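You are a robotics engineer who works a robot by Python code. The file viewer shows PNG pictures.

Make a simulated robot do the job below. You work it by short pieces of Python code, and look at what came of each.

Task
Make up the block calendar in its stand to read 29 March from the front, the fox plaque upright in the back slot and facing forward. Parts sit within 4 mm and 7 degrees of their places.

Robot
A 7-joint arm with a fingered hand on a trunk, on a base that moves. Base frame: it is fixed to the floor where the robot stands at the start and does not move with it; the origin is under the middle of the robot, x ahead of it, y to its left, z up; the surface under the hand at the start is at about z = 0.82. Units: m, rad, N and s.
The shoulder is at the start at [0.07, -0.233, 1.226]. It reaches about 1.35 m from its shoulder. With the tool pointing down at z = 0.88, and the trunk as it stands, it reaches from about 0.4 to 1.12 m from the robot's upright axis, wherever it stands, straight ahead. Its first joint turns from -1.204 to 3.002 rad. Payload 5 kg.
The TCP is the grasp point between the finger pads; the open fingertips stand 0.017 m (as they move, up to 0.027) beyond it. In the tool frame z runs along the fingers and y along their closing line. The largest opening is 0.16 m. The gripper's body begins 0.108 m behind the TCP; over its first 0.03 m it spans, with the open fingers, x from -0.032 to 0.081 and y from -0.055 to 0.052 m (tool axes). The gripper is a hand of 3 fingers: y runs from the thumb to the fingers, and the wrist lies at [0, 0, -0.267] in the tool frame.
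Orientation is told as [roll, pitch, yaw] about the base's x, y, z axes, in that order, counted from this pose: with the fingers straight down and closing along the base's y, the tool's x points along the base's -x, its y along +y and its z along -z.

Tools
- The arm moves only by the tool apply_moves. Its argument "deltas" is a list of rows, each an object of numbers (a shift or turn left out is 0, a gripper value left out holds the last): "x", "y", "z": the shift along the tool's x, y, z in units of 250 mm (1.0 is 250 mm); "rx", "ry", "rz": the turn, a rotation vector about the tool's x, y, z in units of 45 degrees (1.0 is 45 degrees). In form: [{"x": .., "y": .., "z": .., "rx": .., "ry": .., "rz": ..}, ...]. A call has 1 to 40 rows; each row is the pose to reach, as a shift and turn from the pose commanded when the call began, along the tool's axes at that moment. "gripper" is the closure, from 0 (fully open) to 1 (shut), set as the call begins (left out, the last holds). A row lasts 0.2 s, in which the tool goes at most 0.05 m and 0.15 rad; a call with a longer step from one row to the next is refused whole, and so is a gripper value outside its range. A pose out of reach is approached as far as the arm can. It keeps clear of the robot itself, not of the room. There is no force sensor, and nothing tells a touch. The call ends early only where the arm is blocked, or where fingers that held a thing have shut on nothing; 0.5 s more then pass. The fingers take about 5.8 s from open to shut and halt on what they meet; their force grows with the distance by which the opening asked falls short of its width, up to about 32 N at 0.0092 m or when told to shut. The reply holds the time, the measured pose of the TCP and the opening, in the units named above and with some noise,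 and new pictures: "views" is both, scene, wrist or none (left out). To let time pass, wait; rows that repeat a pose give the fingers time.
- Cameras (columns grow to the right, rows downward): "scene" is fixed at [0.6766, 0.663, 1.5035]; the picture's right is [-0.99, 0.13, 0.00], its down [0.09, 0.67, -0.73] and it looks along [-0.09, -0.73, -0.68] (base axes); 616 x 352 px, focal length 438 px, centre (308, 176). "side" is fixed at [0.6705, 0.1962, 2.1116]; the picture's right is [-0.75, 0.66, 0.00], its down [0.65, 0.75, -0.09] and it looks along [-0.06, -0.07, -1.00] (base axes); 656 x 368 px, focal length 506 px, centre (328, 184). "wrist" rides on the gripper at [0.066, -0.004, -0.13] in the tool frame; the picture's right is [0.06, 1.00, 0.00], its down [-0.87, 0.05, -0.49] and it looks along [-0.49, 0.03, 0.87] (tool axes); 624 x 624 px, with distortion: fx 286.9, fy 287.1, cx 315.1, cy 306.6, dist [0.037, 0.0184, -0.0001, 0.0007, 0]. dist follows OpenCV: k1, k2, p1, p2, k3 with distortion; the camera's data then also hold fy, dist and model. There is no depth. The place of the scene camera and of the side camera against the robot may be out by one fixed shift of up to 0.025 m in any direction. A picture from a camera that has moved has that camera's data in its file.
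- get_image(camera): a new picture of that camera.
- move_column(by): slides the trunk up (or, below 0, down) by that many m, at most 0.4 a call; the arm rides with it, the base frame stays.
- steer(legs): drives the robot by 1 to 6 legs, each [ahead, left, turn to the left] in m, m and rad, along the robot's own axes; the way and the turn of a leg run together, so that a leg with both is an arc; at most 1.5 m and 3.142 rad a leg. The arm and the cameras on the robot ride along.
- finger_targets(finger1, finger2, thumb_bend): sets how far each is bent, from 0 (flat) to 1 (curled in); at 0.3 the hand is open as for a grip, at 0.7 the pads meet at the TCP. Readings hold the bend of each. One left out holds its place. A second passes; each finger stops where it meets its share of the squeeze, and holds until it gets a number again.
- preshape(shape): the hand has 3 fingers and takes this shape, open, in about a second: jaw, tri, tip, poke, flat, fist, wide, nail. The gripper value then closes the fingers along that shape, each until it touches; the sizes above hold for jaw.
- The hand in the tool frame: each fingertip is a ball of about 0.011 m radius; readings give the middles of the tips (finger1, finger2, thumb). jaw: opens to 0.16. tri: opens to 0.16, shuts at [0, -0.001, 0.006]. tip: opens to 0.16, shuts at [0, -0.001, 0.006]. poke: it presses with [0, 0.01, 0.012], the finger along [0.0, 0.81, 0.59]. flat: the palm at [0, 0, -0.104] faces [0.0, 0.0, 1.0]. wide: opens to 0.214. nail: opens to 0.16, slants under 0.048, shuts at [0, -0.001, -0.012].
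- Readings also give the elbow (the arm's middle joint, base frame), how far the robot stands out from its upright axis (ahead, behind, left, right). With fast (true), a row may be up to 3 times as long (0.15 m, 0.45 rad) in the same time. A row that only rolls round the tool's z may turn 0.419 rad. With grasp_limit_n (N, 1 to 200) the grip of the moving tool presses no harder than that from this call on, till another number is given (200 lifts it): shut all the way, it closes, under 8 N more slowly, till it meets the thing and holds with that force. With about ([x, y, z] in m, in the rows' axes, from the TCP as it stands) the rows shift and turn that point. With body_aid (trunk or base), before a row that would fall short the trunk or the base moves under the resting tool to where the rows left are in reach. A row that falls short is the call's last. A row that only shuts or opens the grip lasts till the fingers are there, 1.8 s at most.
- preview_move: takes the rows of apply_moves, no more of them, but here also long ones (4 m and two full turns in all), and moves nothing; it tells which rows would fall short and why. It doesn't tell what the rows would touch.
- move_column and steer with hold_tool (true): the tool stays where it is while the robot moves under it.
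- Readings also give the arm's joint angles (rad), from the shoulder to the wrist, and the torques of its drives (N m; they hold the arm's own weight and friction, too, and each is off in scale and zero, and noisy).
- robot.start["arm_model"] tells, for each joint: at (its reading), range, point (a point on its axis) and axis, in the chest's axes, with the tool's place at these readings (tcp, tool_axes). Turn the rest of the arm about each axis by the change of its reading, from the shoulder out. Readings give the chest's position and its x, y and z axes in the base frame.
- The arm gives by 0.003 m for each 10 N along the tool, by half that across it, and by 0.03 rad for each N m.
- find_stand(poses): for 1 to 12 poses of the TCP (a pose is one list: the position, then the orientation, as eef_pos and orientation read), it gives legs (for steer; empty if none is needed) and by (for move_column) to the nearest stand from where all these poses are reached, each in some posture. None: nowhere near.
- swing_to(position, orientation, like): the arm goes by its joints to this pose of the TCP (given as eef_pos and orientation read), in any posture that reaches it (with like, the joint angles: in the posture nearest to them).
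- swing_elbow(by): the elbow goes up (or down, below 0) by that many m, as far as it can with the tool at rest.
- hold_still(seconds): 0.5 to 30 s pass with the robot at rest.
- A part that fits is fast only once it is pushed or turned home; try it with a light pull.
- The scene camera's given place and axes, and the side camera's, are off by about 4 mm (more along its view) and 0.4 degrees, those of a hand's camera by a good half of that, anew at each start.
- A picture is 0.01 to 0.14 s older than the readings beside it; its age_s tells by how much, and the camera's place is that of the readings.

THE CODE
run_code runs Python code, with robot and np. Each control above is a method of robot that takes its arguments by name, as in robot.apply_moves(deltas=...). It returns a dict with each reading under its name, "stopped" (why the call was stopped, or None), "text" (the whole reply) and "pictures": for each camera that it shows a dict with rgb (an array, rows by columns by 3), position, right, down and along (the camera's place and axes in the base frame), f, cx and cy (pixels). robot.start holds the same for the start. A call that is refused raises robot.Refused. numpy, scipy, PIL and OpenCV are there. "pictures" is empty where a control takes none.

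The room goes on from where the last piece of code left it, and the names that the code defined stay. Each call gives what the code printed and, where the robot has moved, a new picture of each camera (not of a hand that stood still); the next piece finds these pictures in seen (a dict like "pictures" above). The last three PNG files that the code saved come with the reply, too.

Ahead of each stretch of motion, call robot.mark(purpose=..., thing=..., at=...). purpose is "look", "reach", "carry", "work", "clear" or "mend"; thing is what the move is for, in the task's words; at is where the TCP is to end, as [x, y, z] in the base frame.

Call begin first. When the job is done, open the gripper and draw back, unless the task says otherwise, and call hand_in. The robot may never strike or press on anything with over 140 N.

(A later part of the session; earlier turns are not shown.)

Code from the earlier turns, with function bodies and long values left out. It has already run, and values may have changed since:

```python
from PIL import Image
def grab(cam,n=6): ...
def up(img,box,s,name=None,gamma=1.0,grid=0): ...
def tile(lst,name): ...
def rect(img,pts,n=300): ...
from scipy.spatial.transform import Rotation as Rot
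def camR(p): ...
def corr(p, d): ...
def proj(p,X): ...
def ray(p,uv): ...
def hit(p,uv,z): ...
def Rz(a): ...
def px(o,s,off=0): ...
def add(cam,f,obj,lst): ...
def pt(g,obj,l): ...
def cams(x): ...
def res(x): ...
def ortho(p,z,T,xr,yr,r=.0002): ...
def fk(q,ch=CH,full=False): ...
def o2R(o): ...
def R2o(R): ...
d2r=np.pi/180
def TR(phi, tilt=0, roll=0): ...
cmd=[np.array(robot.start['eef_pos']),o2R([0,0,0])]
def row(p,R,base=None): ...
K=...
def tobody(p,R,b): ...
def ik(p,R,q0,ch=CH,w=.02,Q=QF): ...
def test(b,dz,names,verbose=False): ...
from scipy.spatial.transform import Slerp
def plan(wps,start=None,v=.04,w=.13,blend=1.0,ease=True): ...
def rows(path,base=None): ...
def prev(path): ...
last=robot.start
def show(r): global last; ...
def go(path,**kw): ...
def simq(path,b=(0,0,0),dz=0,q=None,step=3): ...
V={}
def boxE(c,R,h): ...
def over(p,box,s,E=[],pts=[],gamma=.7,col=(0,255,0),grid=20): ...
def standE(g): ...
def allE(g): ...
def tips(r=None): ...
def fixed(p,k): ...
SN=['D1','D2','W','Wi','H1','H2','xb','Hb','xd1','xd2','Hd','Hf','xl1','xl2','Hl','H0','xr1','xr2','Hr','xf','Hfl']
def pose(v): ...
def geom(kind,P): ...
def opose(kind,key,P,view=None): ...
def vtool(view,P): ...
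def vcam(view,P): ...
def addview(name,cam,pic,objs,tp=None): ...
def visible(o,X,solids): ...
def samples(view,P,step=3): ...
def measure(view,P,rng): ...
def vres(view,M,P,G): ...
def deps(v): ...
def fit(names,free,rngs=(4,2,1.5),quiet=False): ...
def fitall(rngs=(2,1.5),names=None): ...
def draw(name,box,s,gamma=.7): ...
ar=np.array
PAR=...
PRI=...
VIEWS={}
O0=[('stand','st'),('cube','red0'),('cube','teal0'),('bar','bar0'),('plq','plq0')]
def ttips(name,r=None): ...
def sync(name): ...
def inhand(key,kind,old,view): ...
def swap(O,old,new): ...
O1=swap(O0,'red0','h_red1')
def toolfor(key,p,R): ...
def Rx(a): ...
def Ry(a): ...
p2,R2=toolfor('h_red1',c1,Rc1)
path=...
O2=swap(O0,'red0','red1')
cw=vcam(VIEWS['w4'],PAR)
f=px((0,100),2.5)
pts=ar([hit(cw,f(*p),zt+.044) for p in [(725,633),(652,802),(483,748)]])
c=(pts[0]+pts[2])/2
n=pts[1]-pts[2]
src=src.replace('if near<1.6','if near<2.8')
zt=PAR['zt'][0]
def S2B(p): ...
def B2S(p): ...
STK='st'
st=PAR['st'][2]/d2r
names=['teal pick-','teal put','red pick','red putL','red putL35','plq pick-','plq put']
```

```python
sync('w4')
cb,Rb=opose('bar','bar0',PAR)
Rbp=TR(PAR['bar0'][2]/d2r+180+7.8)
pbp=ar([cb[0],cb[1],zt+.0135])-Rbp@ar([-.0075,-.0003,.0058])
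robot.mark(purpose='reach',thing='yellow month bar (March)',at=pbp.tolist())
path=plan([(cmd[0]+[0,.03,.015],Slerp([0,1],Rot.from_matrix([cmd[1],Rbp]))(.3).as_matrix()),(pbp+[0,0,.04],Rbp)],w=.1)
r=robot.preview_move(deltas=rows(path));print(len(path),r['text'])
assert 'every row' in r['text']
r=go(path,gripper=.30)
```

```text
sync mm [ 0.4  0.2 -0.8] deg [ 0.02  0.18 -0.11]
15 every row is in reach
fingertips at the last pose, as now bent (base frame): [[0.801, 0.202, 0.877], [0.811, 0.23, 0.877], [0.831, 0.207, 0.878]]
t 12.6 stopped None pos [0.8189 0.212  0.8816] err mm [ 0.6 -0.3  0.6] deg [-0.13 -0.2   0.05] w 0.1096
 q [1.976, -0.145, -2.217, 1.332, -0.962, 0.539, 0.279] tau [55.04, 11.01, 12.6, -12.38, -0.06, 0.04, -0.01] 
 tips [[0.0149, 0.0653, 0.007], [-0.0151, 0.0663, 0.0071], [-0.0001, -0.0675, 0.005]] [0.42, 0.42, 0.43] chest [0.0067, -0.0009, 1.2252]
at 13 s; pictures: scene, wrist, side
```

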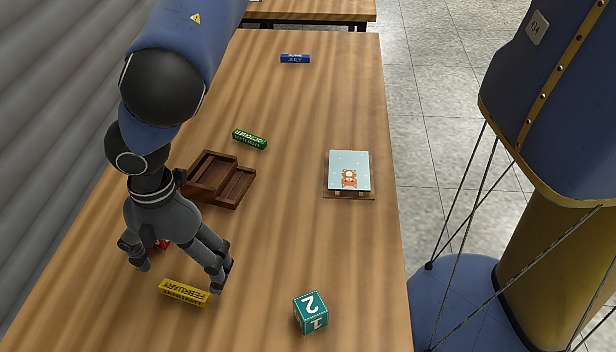

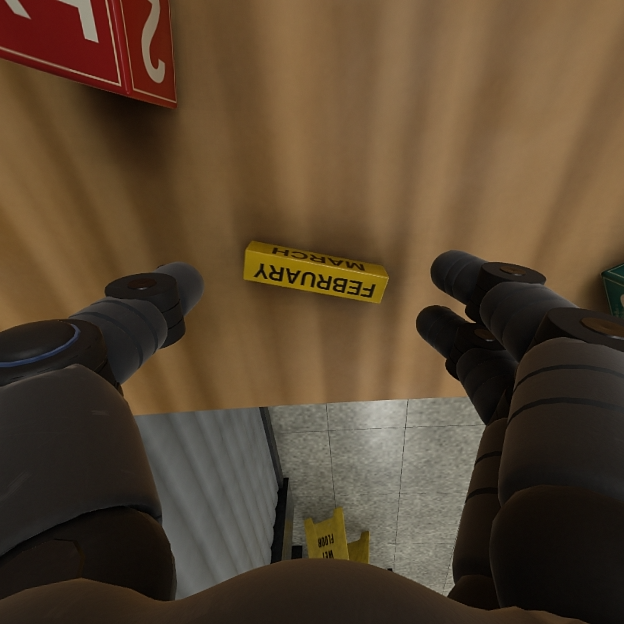

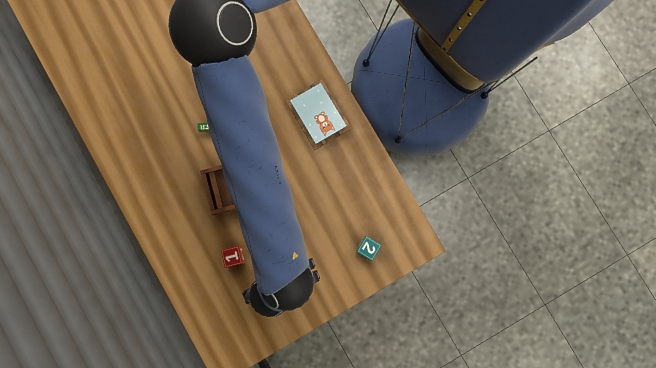

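```python
addview('w5','wrist',grab('wrist',4),O2);fit(['w5'],['n_w5'],(5,3,2))
fitall((2,1.5))
Image.fromarray(draw('w5',(0,0,420,330),4)).save('a.png')
Image.fromarray(over(vcam(VIEWS['w5'],PAR),(100,220,540,380),4,[],ttips('w5'),gamma=.5)).save('b.png')
```

```text
{'w5': (195, 0.09)}
n_w5 [-0.001  -0.0001 -0.0003 -0.     -0.0008 -0.0023]
{'w0': (499, 0.11), 'sc1': (310, 0.09), 'sd1': (148, 0.09), 'w1': (326, 0.11), 'w2': (346, 0.12), 'w4': (348, 0.13), 'sc2': (299, 0.09), 'sd2': (135, 0.08), 'w5': (194, 0.08)}
zt [0.8216] +- [0.0012]
shift [-0.0116 -0.0053 -0.0107] +- [0.0038 0.0043 0.0047]
c_scene [ 0.0015 -0.0017  0.0043 -0.0058 -0.0025 -0.0029] +- [0.0035 0.0034 0.0047 0.0012 0.002  0.0018]
c_side [ 0.0004  0.0018  0.0031 -0.0005  0.0004  0.0035] +- [0.0036 0.0035 0.0044 0.0032 0.0038 0.0021]
c_wrist [ 0.0007 -0.0022  0.0034 -0.0001 -0.001   0.0014] +- [0.0005 0.0006 0.0014 0.001  0.0011 0.0019]
cube [0.0449 0.0195] +- [0.0001 0.0001]
bar [0.0902 0.0194] +- [0.0003 0.0001]
plq [0.0915 0.131  0.005 ] +- [0.003 0.003 0.001]
{'D1': (80.4, 0.3), 'D2': (123.5, 0.4), 'W': (112.0, 0.3), 'Wi': (93.3, 0.3), 'H1': (19.1, 0.2), 'H2': (44.8, 0.2), 'xb': (11.0, 0.3), 'Hb': (44.8, 0.5), 'xd1': (17.1, 0.4), 'xd2': (29.9, 0.4), 'Hd': (37.8, 0.6), 'Hf': (30.7, 0.4), 'xl1': (77.1, 0.3), 'xl2': (80.4, 0.3), 'Hl': (36.0, 0.4), 'H0': (10.5, 0.3), 'xr1': (94.4, 0.4), 'xr2': (97.1, 0.4), 'Hr': (13.3, 0.4), 'xf': (118.9, 0.4), 'Hfl': (13.8, 0.2)}
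st [ 0.8242 -0.0744 -0.4451] +- [0.0007 0.0009 0.0022]
red0 [0.8762 0.1042 0.8056] +- [0.0005 0.0007 0.0035]
teal0 [0.6135 0.2896 0.3086] +- [0.0007 0.0008 0.0036]
bar0 [ 0.8213  0.2196 -0.4717] +- [0.0005 0.0007 0.0023]
plq0 [ 0.485  -0.0464  0.8381 -0.1866] +- [0.0019 0.002  0.0016 0.0057]
n_w0 [-0.     -0.0008  0.     -0.0003 -0.0005 -0.0001]
n_w1 [ 0.0005  0.0002 -0.0007  0.0007 -0.0002 -0.0004]
n_w2 [-0.0006  0.0004  0.0006  0.0006 -0.0003  0.0003]
n_w4 [ 0.0004  0.0002  0.0004 -0.0009 -0.0006  0.0003]
red1 [0.8774 0.0859 1.1008] +- [0.0005 0.0008 0.0033]
n_w5 [-0.0002  0.0001 -0.0003 -0.0001  0.0002 -0.0009]
at 13 s; pictures: a.png, b.png
```

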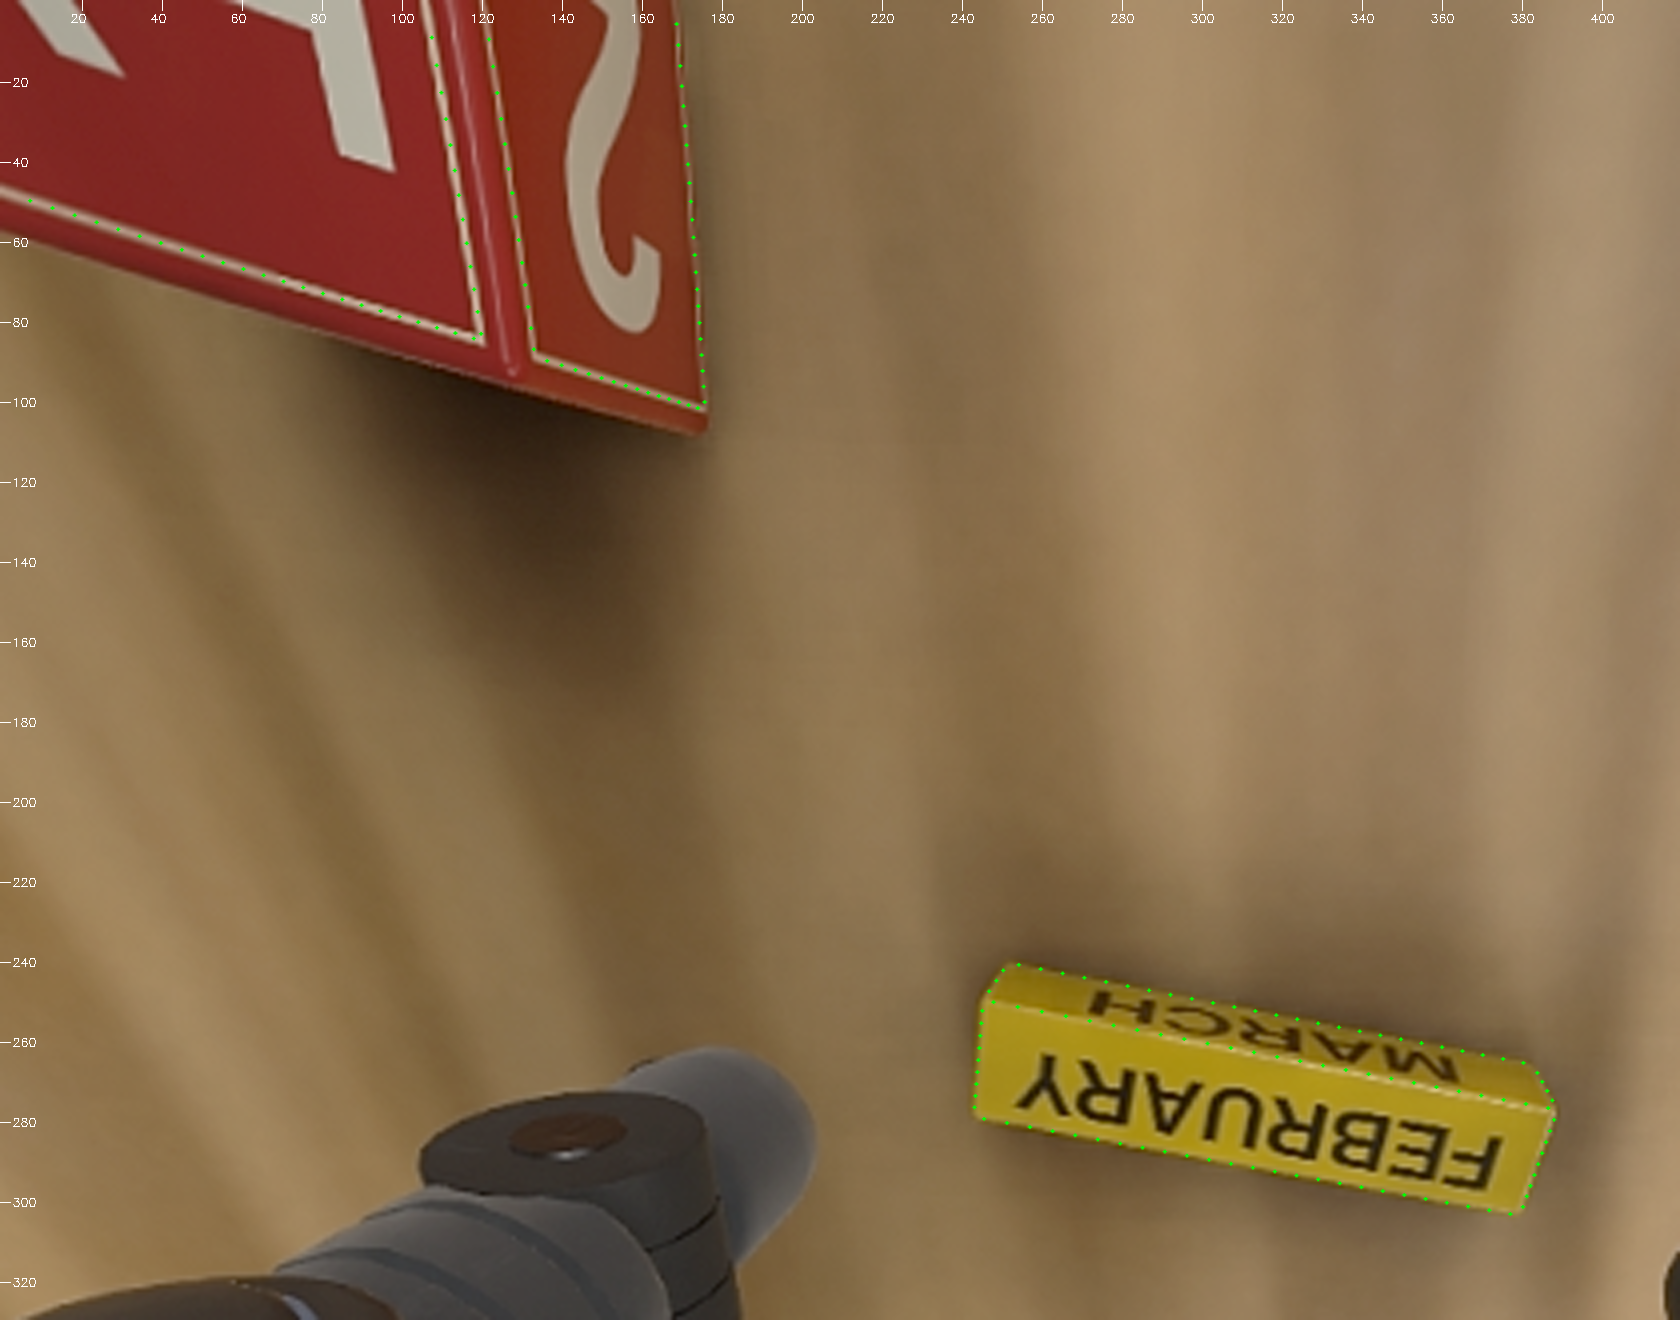

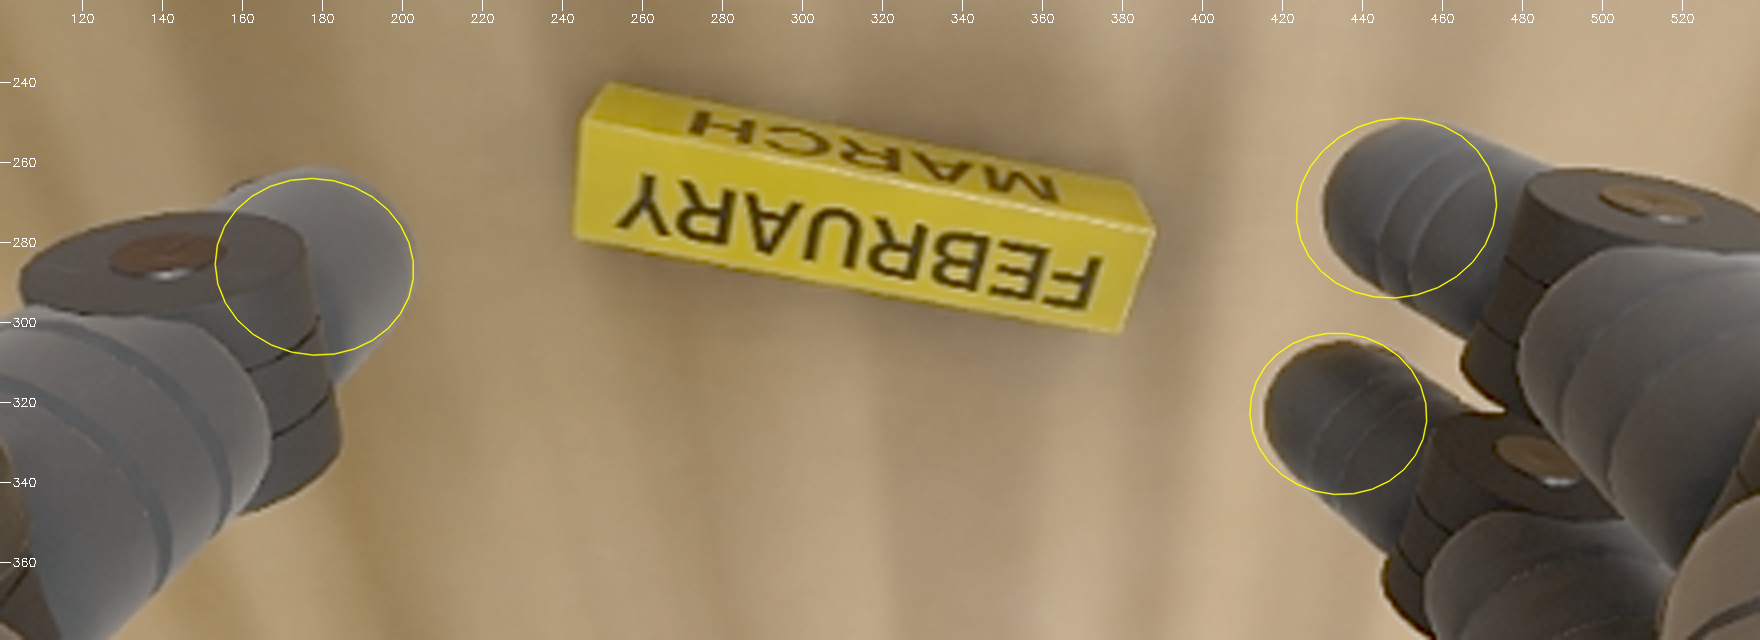

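```python
sync('w5');zt=PAR['zt'][0]
cb,Rb=opose('bar','bar0',PAR)
Rbp=TR(PAR['bar0'][2]/d2r+180+7.8,0,-.7)
pbp=ar([cb[0],cb[1],zt+.0135])-Rbp@ar([-.0075,0,.0058])
r=go(plan([(pbp,Rbp,.02)]),gripper=.36)
addview('w6','wrist',grab('wrist',3),O2);fit(['w6'],['n_w6'],(3,2))
print([((t-cb)@Rb*1e3).round(1) for t,_ in ttips('w6')])
```

```text
sync mm [1.9 0.1 1.3] deg [-0.15 -0.21  0.  ]
t 14.5 stopped None pos [0.8158 0.2115 0.842 ] err mm [-3.1 -1.   1.1] deg [-0.06  0.01 -0.07] w 0.1017
 q [1.897, -0.133, -2.183, 1.307, -1.002, 0.482, 0.243] tau [56.87, 9.28, 14.06, -11.24, -0.15, 0.02, 0.05] 
 tips [[0.0148, 0.0617, 0.0059], [-0.0145, 0.062, 0.0062], [0.0001, -0.063, 0.0045]] [0.44, 0.44, 0.45] chest [0.0068, -0.0009, 1.2252]
{'w6': (131, 0.12)}
n_w6 [ 0.0015  0.0012  0.0003 -0.0007  0.0002  0.0004]
[array([-59.3, -31.2,   5.1]), array([-63.6,  -2.2,   4.8]), array([62.2,  0.5,  5.3])]
at 15 s; pictures: scene, wrist, side
```

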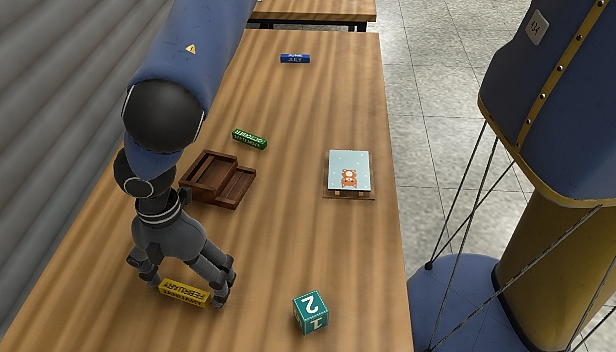

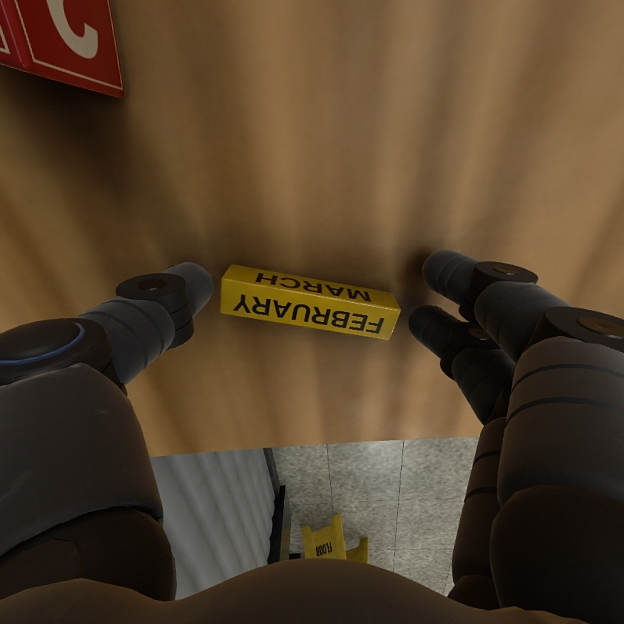

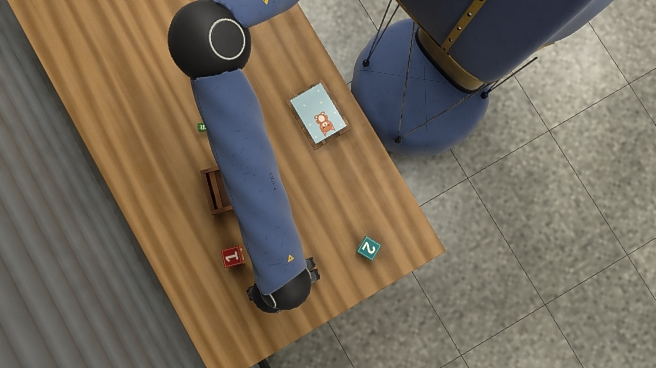

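```python
sync('w6')
Rbp=TR(PAR['bar0'][2]/d2r+180+7.3,0,-.7)
pbp=ar([cb[0],cb[1],zt+.0128])-Rbp@ar([-.0075,0,.0055])
r=go([(pbp,Rbp)])
r=robot.finger_targets(finger2=.52,thumb_bend=.52);show(r)
inhand('h_bar','bar','bar0','w6')
O3=swap(O2,'bar0','h_bar')
def look(name,O,free,rngs=(4,2,1.5),n=3):
    addview(name,'wrist',grab('wrist',n),O);fit([name],['n_'+name]+free,rngs)
def tipsin(key,r=None):
    p,R=pose(PAR[key]);return ((np.array((r or last)['fingertips'])-p)@R*1e3).round(1)
look('w7',O3,['h_bar']);print(tipsin('h_bar'))
Image.fromarray(draw('w7',(150,220,480,370),5,.5)).save('a.png')
```

```text
sync mm [-1.4  0.   0.8] deg [-0.13 -0.1   0.08]
t 15.0 stopped None pos [0.8184 0.2124 0.8391] err mm [-0.4 -0.1 -0.8] deg [-0.11  0.03 -0.03] w 0.1017
 q [1.892, -0.136, -2.185, 1.297, -1.004, 0.483, 0.246] tau [56.74, 9.97, 14.22, -11.0, -0.1, 0.08, 0.01] 
 tips [[0.0148, 0.0617, 0.0059], [-0.0145, 0.062, 0.0062], [0.0001, -0.063, 0.0045]] [0.44, 0.44, 0.45] chest [0.0069, -0.0008, 1.2251]
t 16.2 stopped None pos [0.8183 0.2119 0.8393] err mm [-0.5 -0.6 -0.6] deg [-0.   -0.01 -0.03] w 0.0971
 q [1.892, -0.134, -2.185, 1.299, -1.004, 0.482, 0.246] tau [55.08, 8.78, 14.21, -11.09, -0.1, 0.41, -0.02] 
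 tips [[0.0148, 0.0617, 0.0059], [-0.0153, 0.0578, 0.0061], [0.0003, -0.0495, 0.0067]] [0.44, 0.46, 0.52] chest [0.0068, -0.0009, 1.2252]
{'w7': (105, 0.11)}
n_w7 [-0.0005  0.0005 -0.0005  0.      0.0001 -0.0001]
h_bar [-0.0058 -0.0029  0.0081 -2.3583  2.0318  0.0256] +- [0.0004 0.0004 0.0007 0.0055 0.0229 0.0251]
[[-60.8 -29.8   4.4]
 [-61.4   0.5   3.9]
 [ 47.    0.9  -0.1]]
at 16 s; pictures: scene, wrist, side, a.png
```

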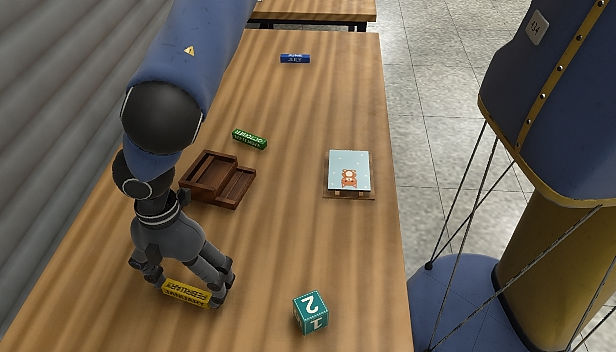

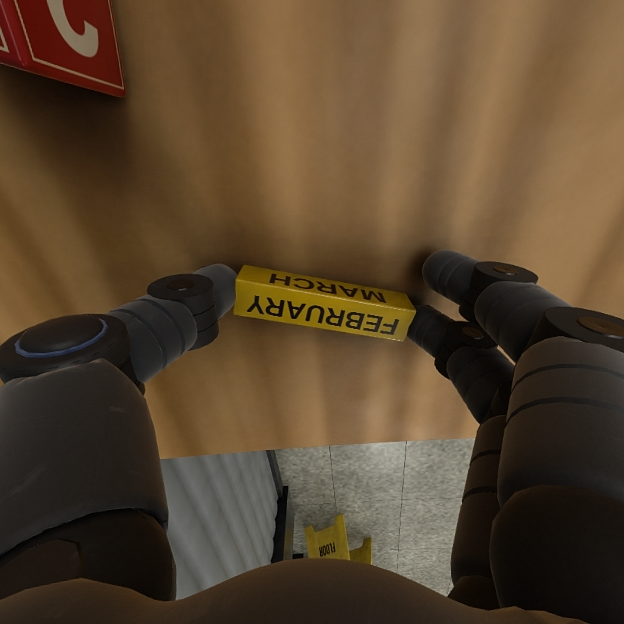

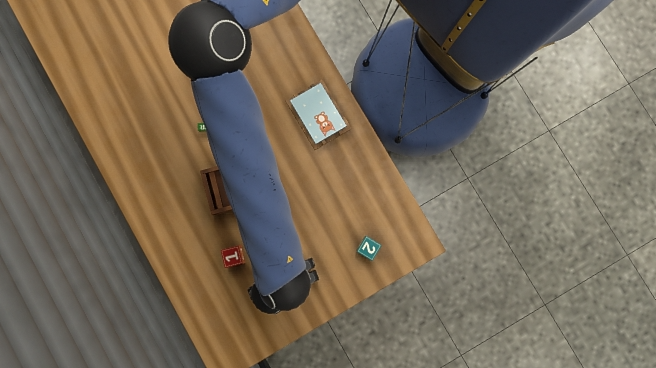

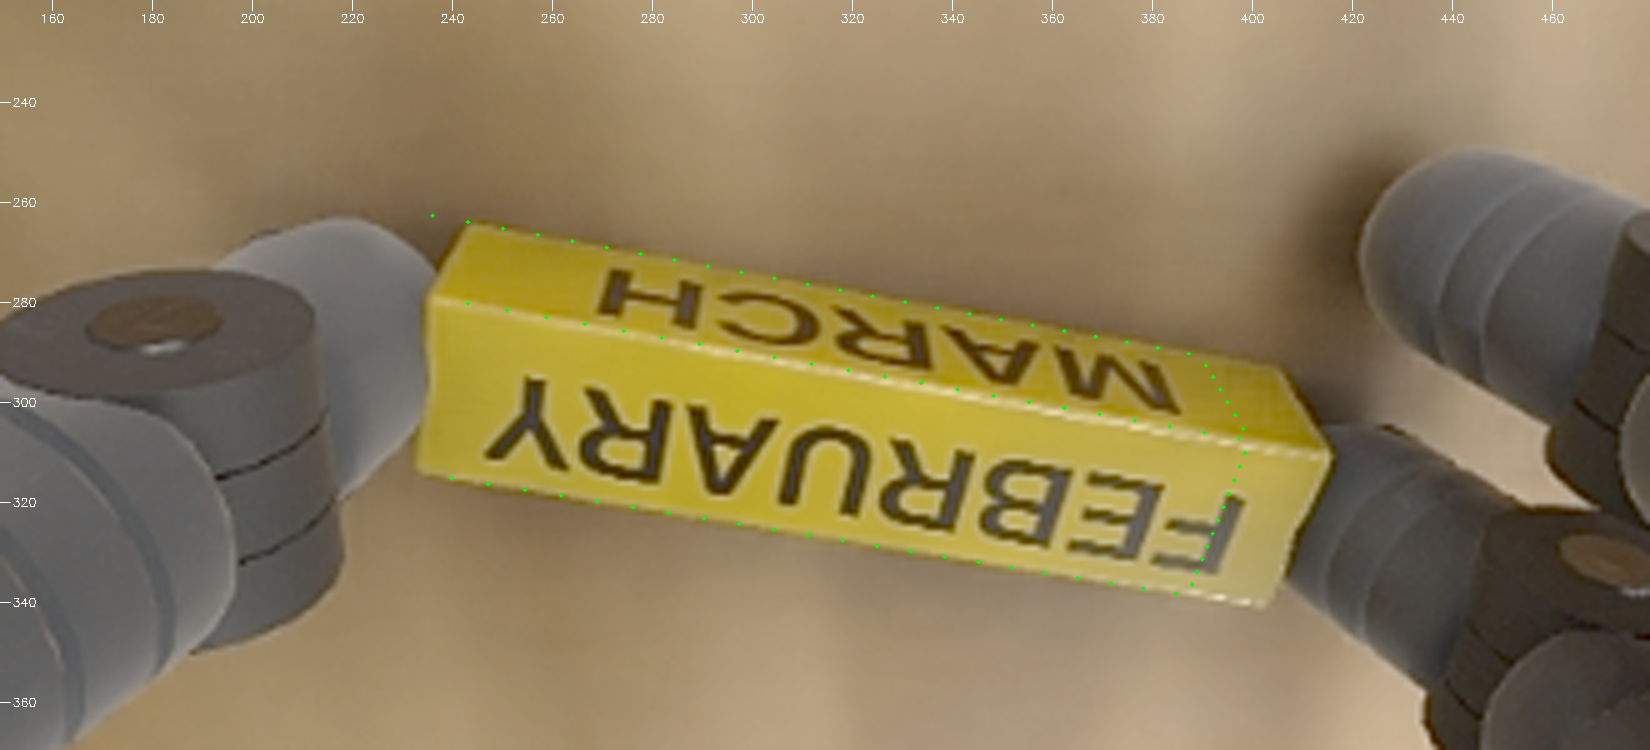

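```python
inhand('h_bar','bar','bar0','w7');hp,hR=pose(PAR['h_bar']);PAR['h_bar'][:3]-=hR[:,0]*.0072
src=src.replace("np.ones((11,11) if cam=='wrist' else (5,5))","np.ones((5,5) if cam=='wrist' else (5,5))");exec(src)
addview('w7','wrist',VIEWS['w7']['pic'],O3);fit(['w7'],['n_w7','h_bar'],(3,2,1.5));print(tipsin('h_bar'))
a=draw('w7',(150,220,480,370),5,.5)
sync('w7')
Rbf=Rz(PAR['st'][2]-np.pi/2);cbf=S2B([-.108,0,.0105+.0097])
pbf,Rtf=toolfor('h_bar',cbf,Rbf)
robot.mark(purpose='carry',thing='yellow month bar (March)',at=pbf.tolist())
r=go(plan([(cmd[0]+[0,0,.012],cmd[1],.004)]))
look('w8',O3,['h_bar']);print(tipsin('h_bar'))
Image.fromarray(np.vstack([a,draw('w8',(150,220,480,370),5,.5)])).save('a.png')
```

```text
{'w7': (100, 0.18)}
n_w7 [ 0.0001  0.0001 -0.     -0.0001  0.0001  0.0001]
h_bar [-0.0092  0.005   0.0101 -2.3051  2.0683 -0.1905] +- [0.0002 0.0001 0.0003 0.0059 0.0182 0.0246]
[[-54.  -29.5   4. ]
 [-53.3   0.6   0.4]
 [ 54.9  -3.    7.4]]
sync mm [ 0.7  0.2 -2.4] deg [-0.11 -0.07  0.06]
t 17.3 stopped None pos [0.8193 0.2109 0.8519] err mm [-0.2 -1.8  2.4] deg [ 0.11  0.06 -0.09] w 0.0966
 q [1.906, -0.131, -2.178, 1.302, -1.012, 0.492, 0.243] tau [57.12, 9.26, 14.13, -11.96, -0.2, 0.31, 0.03] 
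 tips [[0.0148, 0.0617, 0.0059], [-0.0151, 0.0593, 0.0063], [0.0003, -0.0495, 0.0067]] [0.44, 0.46, 0.52] chest [0.0068, -0.0009, 1.2251]
{'w8': (153, 0.09)}
n_w8 [ 0.0007 -0.0001  0.0001 -0.0002 -0.0002  0.0005]
h_bar [-0.0069  0.0064  0.0083 -2.3611  2.0503  0.017 ] +- [0.0001 0.0001 0.0003 0.0051 0.0117 0.0142]
[[-51.7 -29.2   3.4]
 [-53.5   0.7   2.9]
 [ 56.4   0.7   0.6]]
at 17 s; pictures: scene, wrist, side, a.png
```

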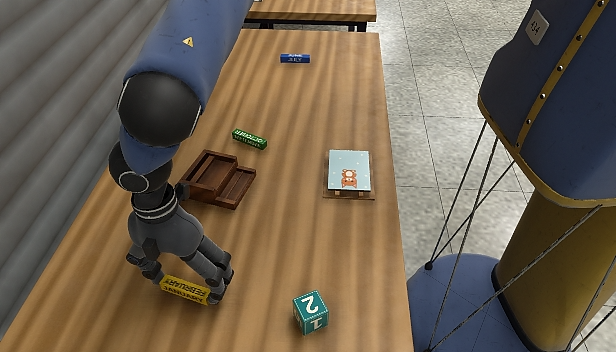

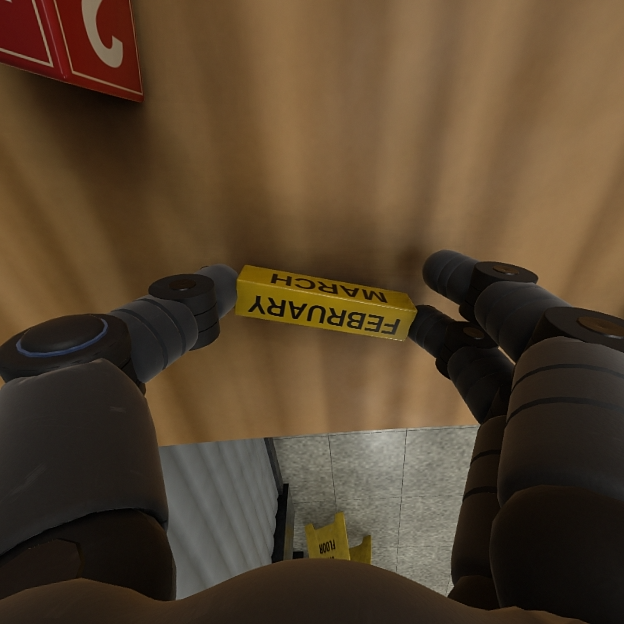

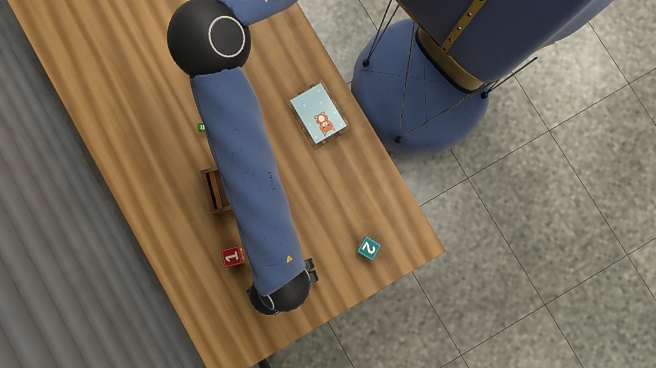

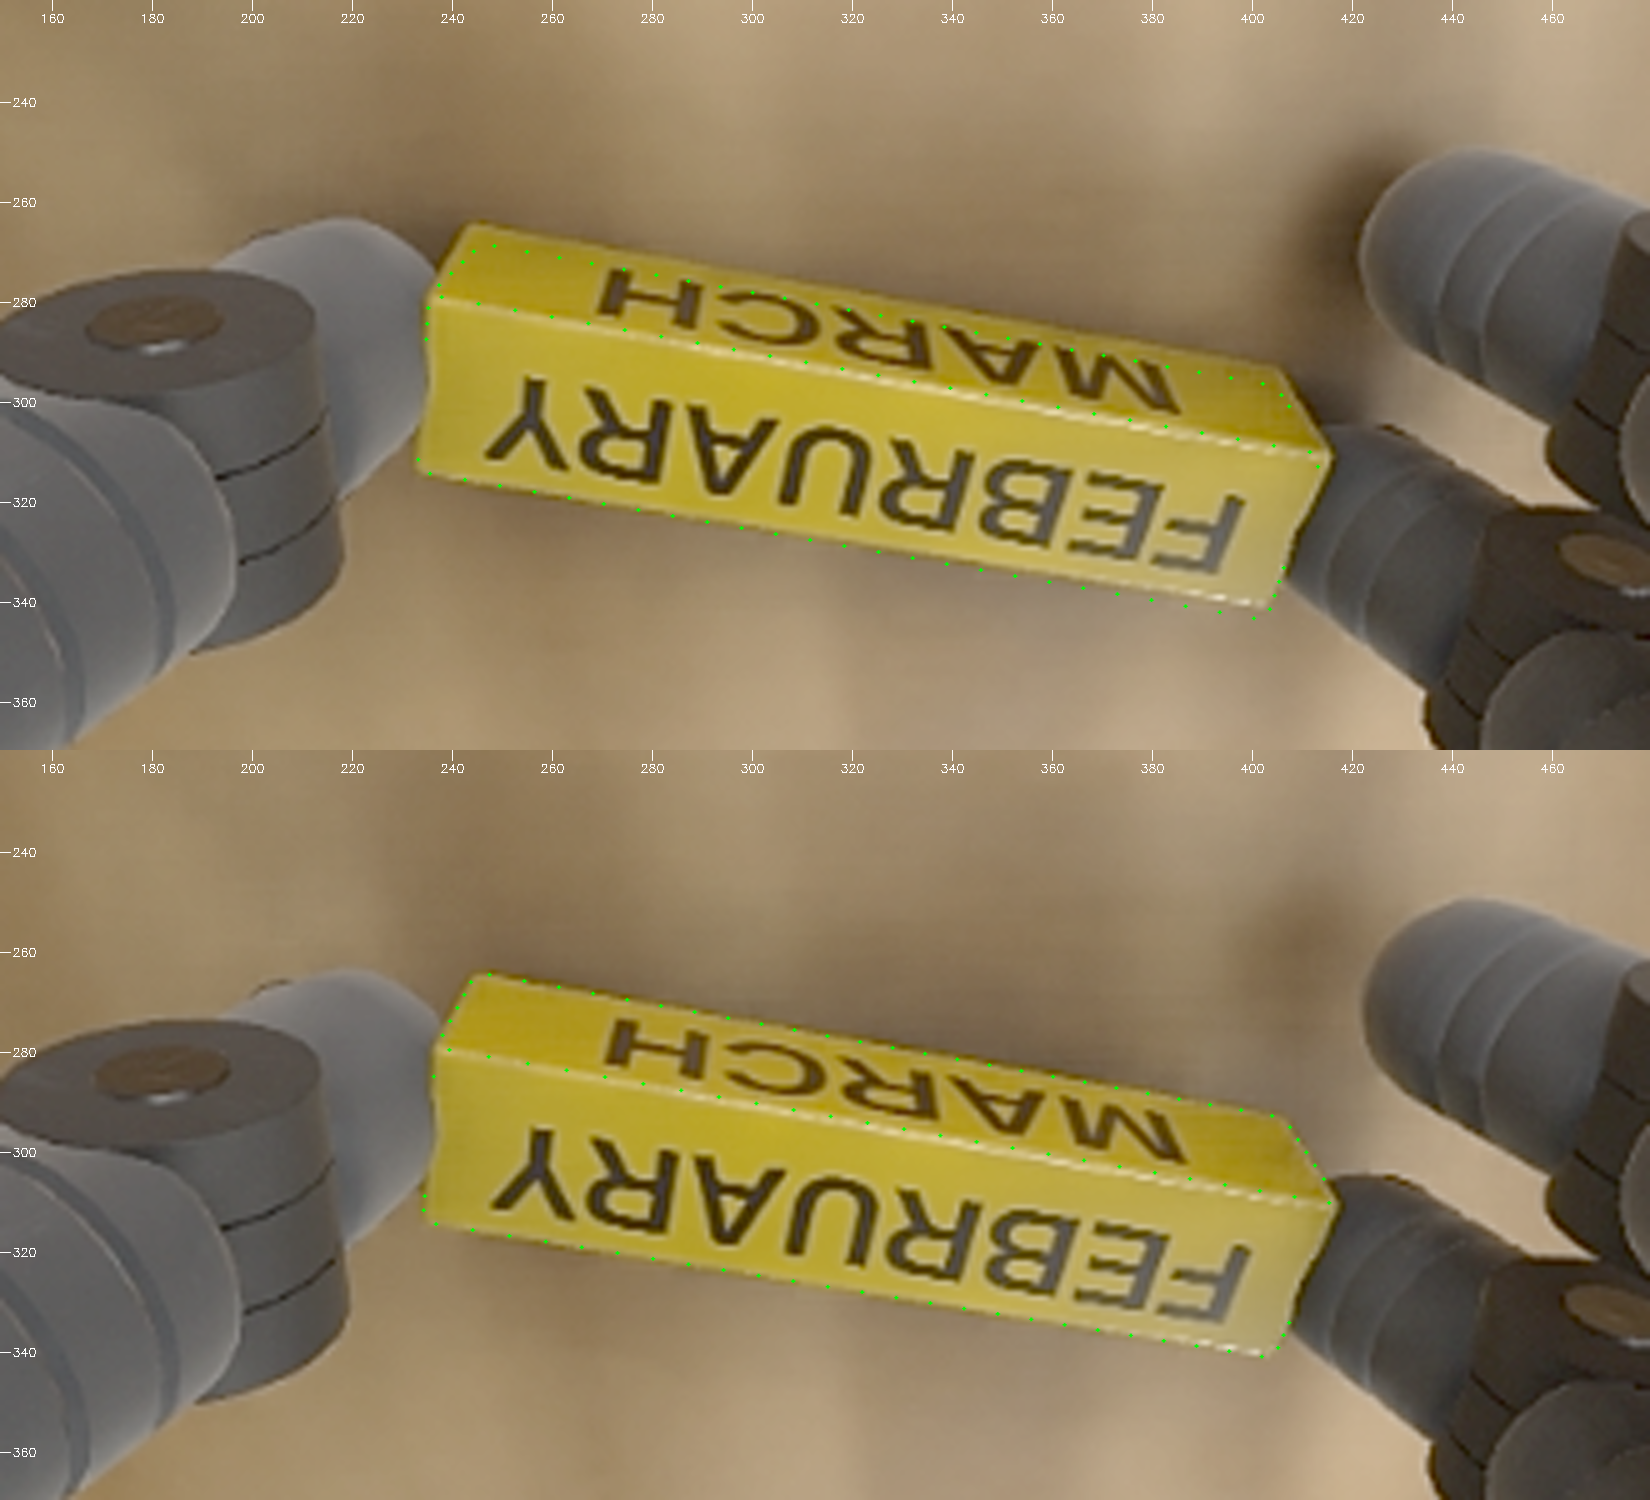

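```python
del VIEWS['w7']
sync('w8')
pbf,Rtf=toolfor('h_bar',cbf,Rbf)
def sl(Ra,Rb_,t): return Slerp([0,1],Rot.from_matrix([Ra,Rb_]))(t).as_matrix()
p1,R1=cmd[0].copy(),cmd[1].copy()
path=plan([(p1+[-.025,-.02,.05],sl(R1,Rtf,.12),.025),(pbf+[0,.02,.065],sl(R1,Rtf,.95),.03),(pbf+[0,0,.022],Rtf,.02)],w=.12)
r=robot.preview_move(deltas=rows(path));print(len(path),r['text'])
assert 'every row' in r['text']
r=go(path)
del VIEWS['w8']
look('w9',O3,['h_bar']);print(tipsin('h_bar'))
Image.fromarray(draw('w9',(150,200,500,500),4.5,.5)).save('a.png')
```

```text
sync mm [ 1.5 -0.6  1.7] deg [ 0.01  0.09 -0.1 ]
17 every row is in reach
fingertips at the last pose, as now bent (base frame): [[0.72, 0.031, 0.866], [0.748, 0.019, 0.866], [0.702, -0.079, 0.864]]
t 21.2 stopped None pos [ 0.7174 -0.0336  0.8715] err mm [-0.8 -1.5 -0.5] deg [0.33 0.48 0.25] w 0.0966
 q [1.874, 0.405, -1.976, 1.871, -1.201, 0.187, 1.744] tau [52.22, 1.73, 17.51, -6.23, 0.1, 0.0, -0.07] 
 tips [[0.0148, 0.0617, 0.0059], [-0.0151, 0.0593, 0.0063], [0.0003, -0.0495, 0.0067]] [0.44, 0.46, 0.52] chest [0.0059, -0.0046, 1.2253]
{'w9': (320, 0.19)}
n_w9 [-0.      0.0004 -0.0007  0.0018  0.0007 -0.0016]
h_bar [-0.0069  0.0063  0.0084 -2.3571  2.0537  0.0124] +- [0.0001 0.0001 0.0003 0.0051 0.0122 0.0151]
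[[-51.9 -29.1   3.5]
 [-53.6   0.9   2.9]
 [ 56.3   0.5   0.8]]
at 21 s; pictures: scene, wrist, side, a.png
```

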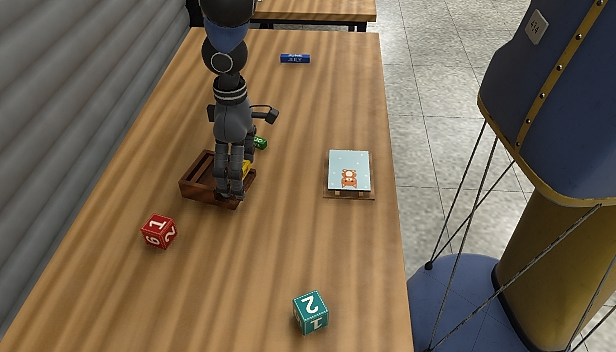

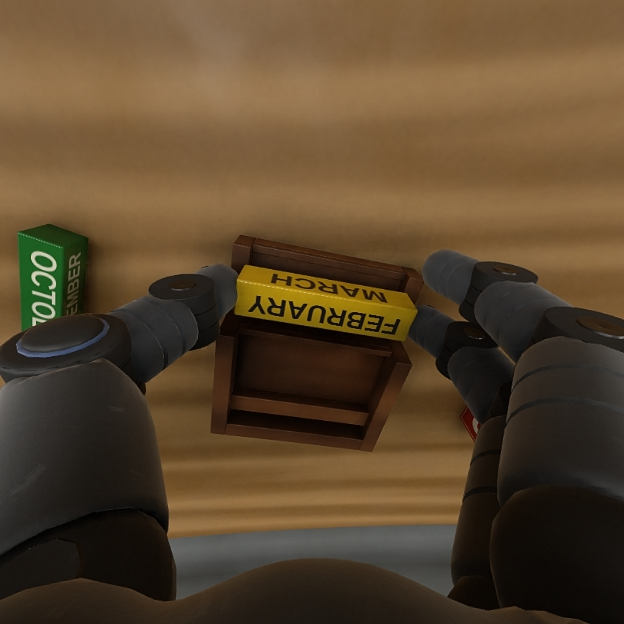

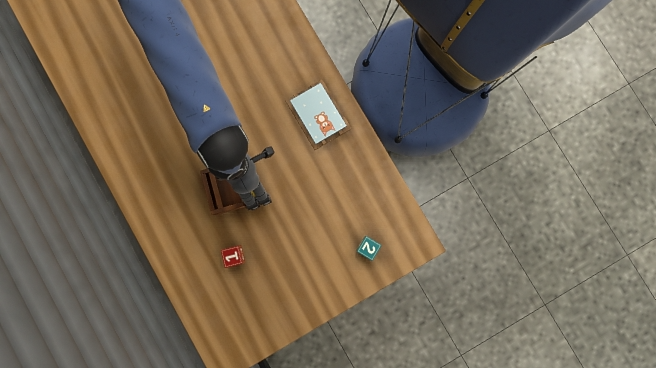

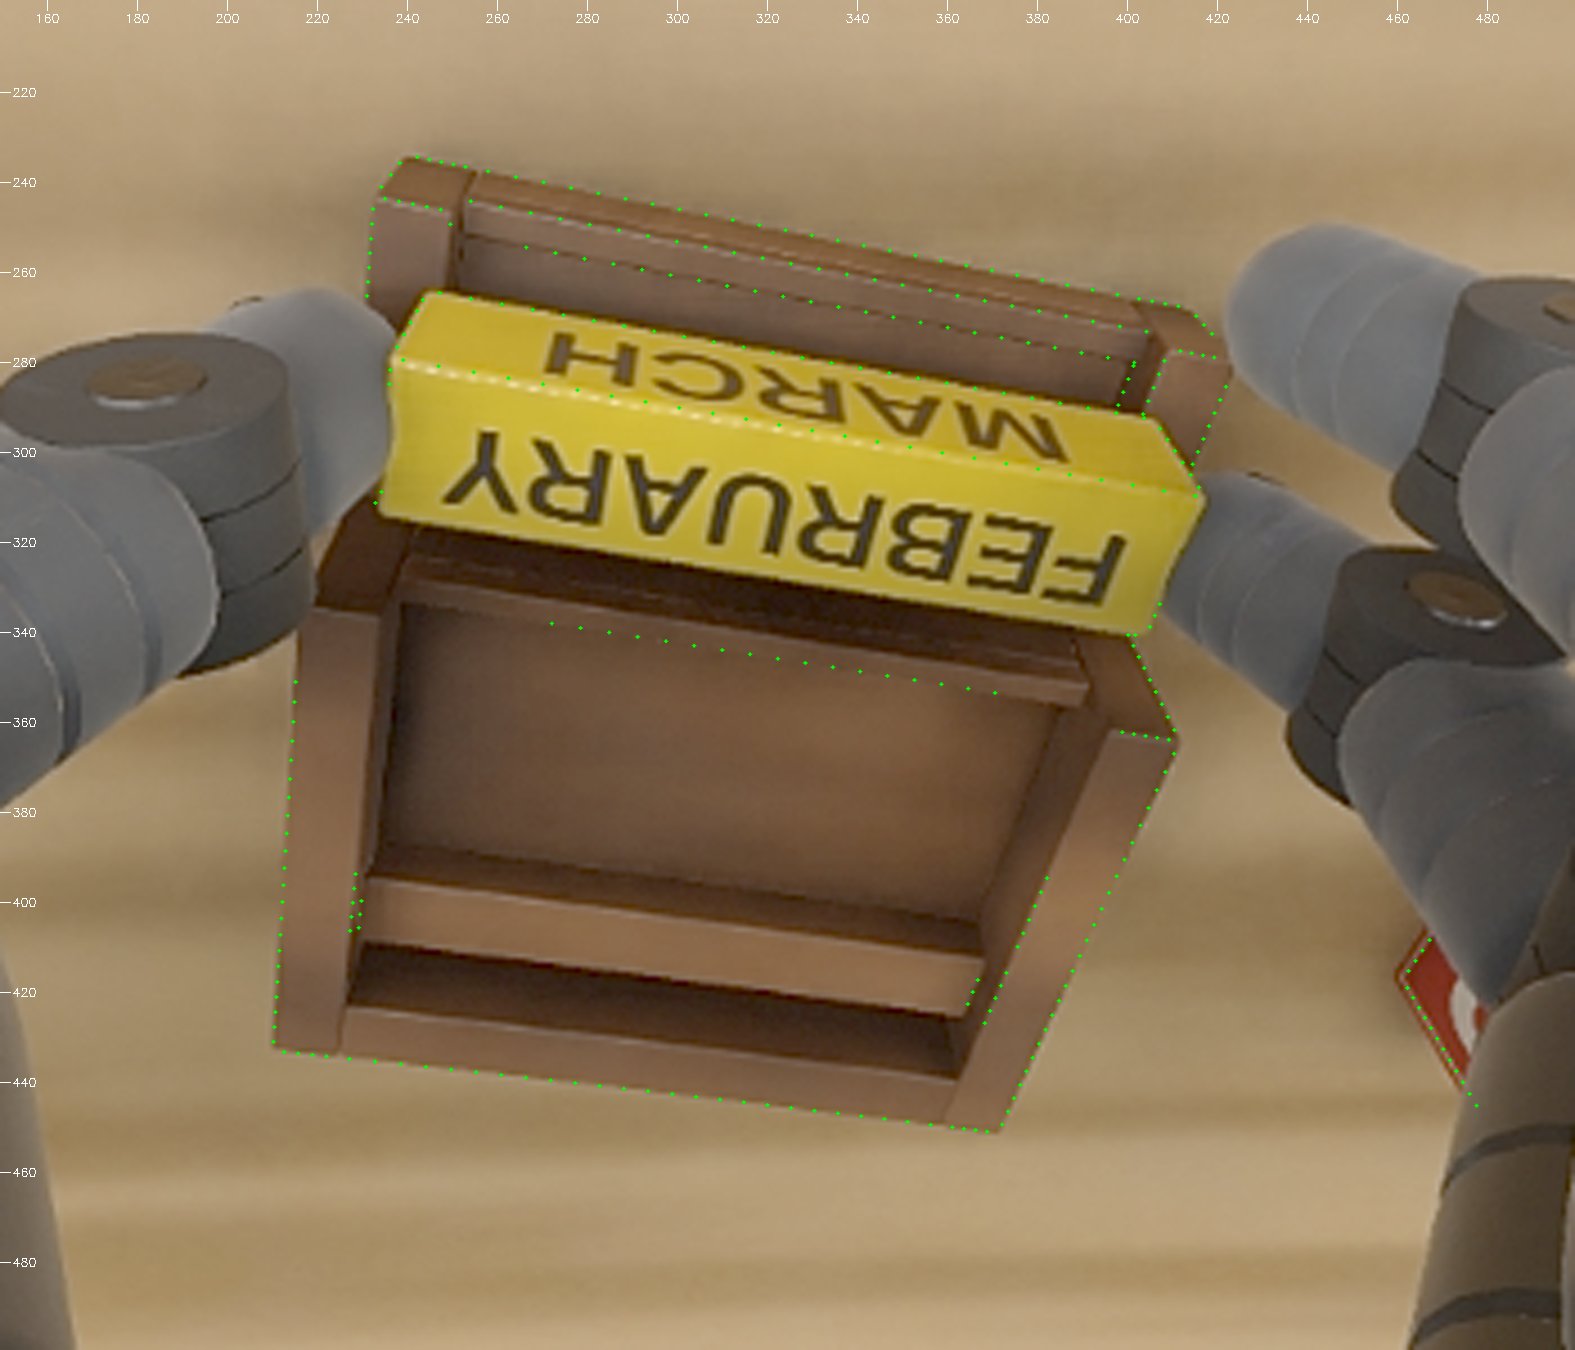

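```python
src=src.replace("|(hsv[...,2]<(38 if cam=='wrist' else 0))","|((hsv[...,2]<(38 if cam=='wrist' else 0))&(im[...,0]<1.35*im[...,1].astype(float)+1))");exec(src)
addview('w9','wrist',VIEWS['w9']['pic'],O3)
fitall((2,1.5));zt=PAR['zt'][0]
def inS(kind,key,view,Rref=np.eye(3)):
    p,R=opose(kind,key,PAR,VIEWS[view]);o,Rs=opose('stand',STK,PAR)
    print(key,'in stand mm',((p-o)@Rs*1e3).round(1),'deg',(Rot.from_matrix(Rs.T@R@Rref.T).as_rotvec()/d2r).round(2))
inS('bar','h_bar','w9',Rz(-np.pi/2));print([(B2S(t)*1e3).round(1) for t,_ in ttips('w9')])
Image.fromarray(draw('w9',(190,220,440,465),6,.5)).save('a.png')
```

```text
{'w0': (524, 0.12), 'sc1': (309, 0.1), 'sd1': (148, 0.09), 'w1': (327, 0.11), 'w2': (346, 0.13), 'w4': (349, 0.12), 'sc2': (299, 0.1), 'sd2': (135, 0.08), 'w5': (194, 0.08), 'w6': (155, 0.1), 'w9': (560, 0.15)}
zt [0.8218] +- [0.001]
shift [-0.0123 -0.0058 -0.0109] +- [0.0037 0.0042 0.0045]
c_scene [ 0.0017 -0.0019  0.0047 -0.0058 -0.0036 -0.003 ] +- [0.0035 0.0034 0.0047 0.0011 0.002  0.0016]
c_side [ 0.0003  0.002   0.0032 -0.0005 -0.0001  0.0028] +- [0.0036 0.0035 0.0044 0.0032 0.0037 0.0019]
c_wrist [ 0.0002 -0.0019  0.0034  0.0009 -0.0007  0.0011] +- [0.0004 0.0005 0.0011 0.0009 0.001  0.0018]
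cube [0.0449 0.0194] +- [0.0001 0.    ]
bar [0.0902 0.0194] +- [0.0002 0.0001]
plq [0.0915 0.131  0.005 ] +- [0.003 0.003 0.001]
{'D1': (80.5, 0.2), 'D2': (123.5, 0.3), 'W': (112.1, 0.3), 'Wi': (93.3, 0.2), 'H1': (19.1, 0.2), 'H2': (44.8, 0.2), 'xb': (11.1, 0.2), 'Hb': (44.8, 0.2), 'xd1': (17.2, 0.2), 'xd2': (29.9, 0.2), 'Hd': (38.1, 0.2), 'Hf': (30.6, 0.3), 'xl1': (77.1, 0.2), 'xl2': (80.4, 0.2), 'Hl': (35.8, 0.2), 'H0': (10.2, 0.2), 'xr1': (94.6, 0.3), 'xr2': (97.2, 0.3), 'Hr': (13.0, 0.4), 'xf': (119.1, 0.3), 'Hfl': (13.6, 0.2)}
st [ 0.8244 -0.0749 -0.4438] +- [0.0006 0.0007 0.0019]
red0 [0.8761 0.1036 0.8061] +- [0.0004 0.0006 0.0034]
teal0 [0.6133 0.2889 0.3095] +- [0.0006 0.0006 0.0035]
bar0 [ 0.8211  0.219  -0.4716] +- [0.0004 0.0006 0.0021]
plq0 [ 0.4851 -0.0473  0.838  -0.1859] +- [0.0018 0.0018 0.0015 0.0056]
n_w0 [ 0.     -0.0009  0.0001 -0.0008 -0.0007  0.0002]
n_w1 [ 0.0005  0.     -0.0007  0.0007 -0.0005 -0.0001]
n_w2 [-0.0006  0.0003  0.0006  0.0004 -0.0004  0.0006]
n_w4 [ 0.0001  0.0001  0.0006 -0.0009 -0.0009  0.0002]
red1 [0.8772 0.0854 1.1015] +- [0.0004 0.0006 0.003 ]
n_w5 [-0.0008 -0.0005 -0.0003  0.0002  0.0002 -0.0011]
n_w6 [ 0.0008  0.0007  0.0003 -0.0003  0.0001  0.0001]
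h_bar [-0.007   0.0058  0.0082 -2.357   2.0523  0.0163] +- [0.0005 0.0005 0.0011 0.0054 0.0112 0.0138]
n_w9 [ 0.      0.0003 -0.0005  0.0012  0.0009 -0.0008]
h_bar in stand mm [-107.8   -1.8   40. ] deg [0.08 0.48 0.42]
[array([-137.5,   50.2,   43.7]), array([-107.5,   52.2,   42.9]), array([-107. ,  -57.7,   40.3])]
at 21 s; pictures: a.png
```

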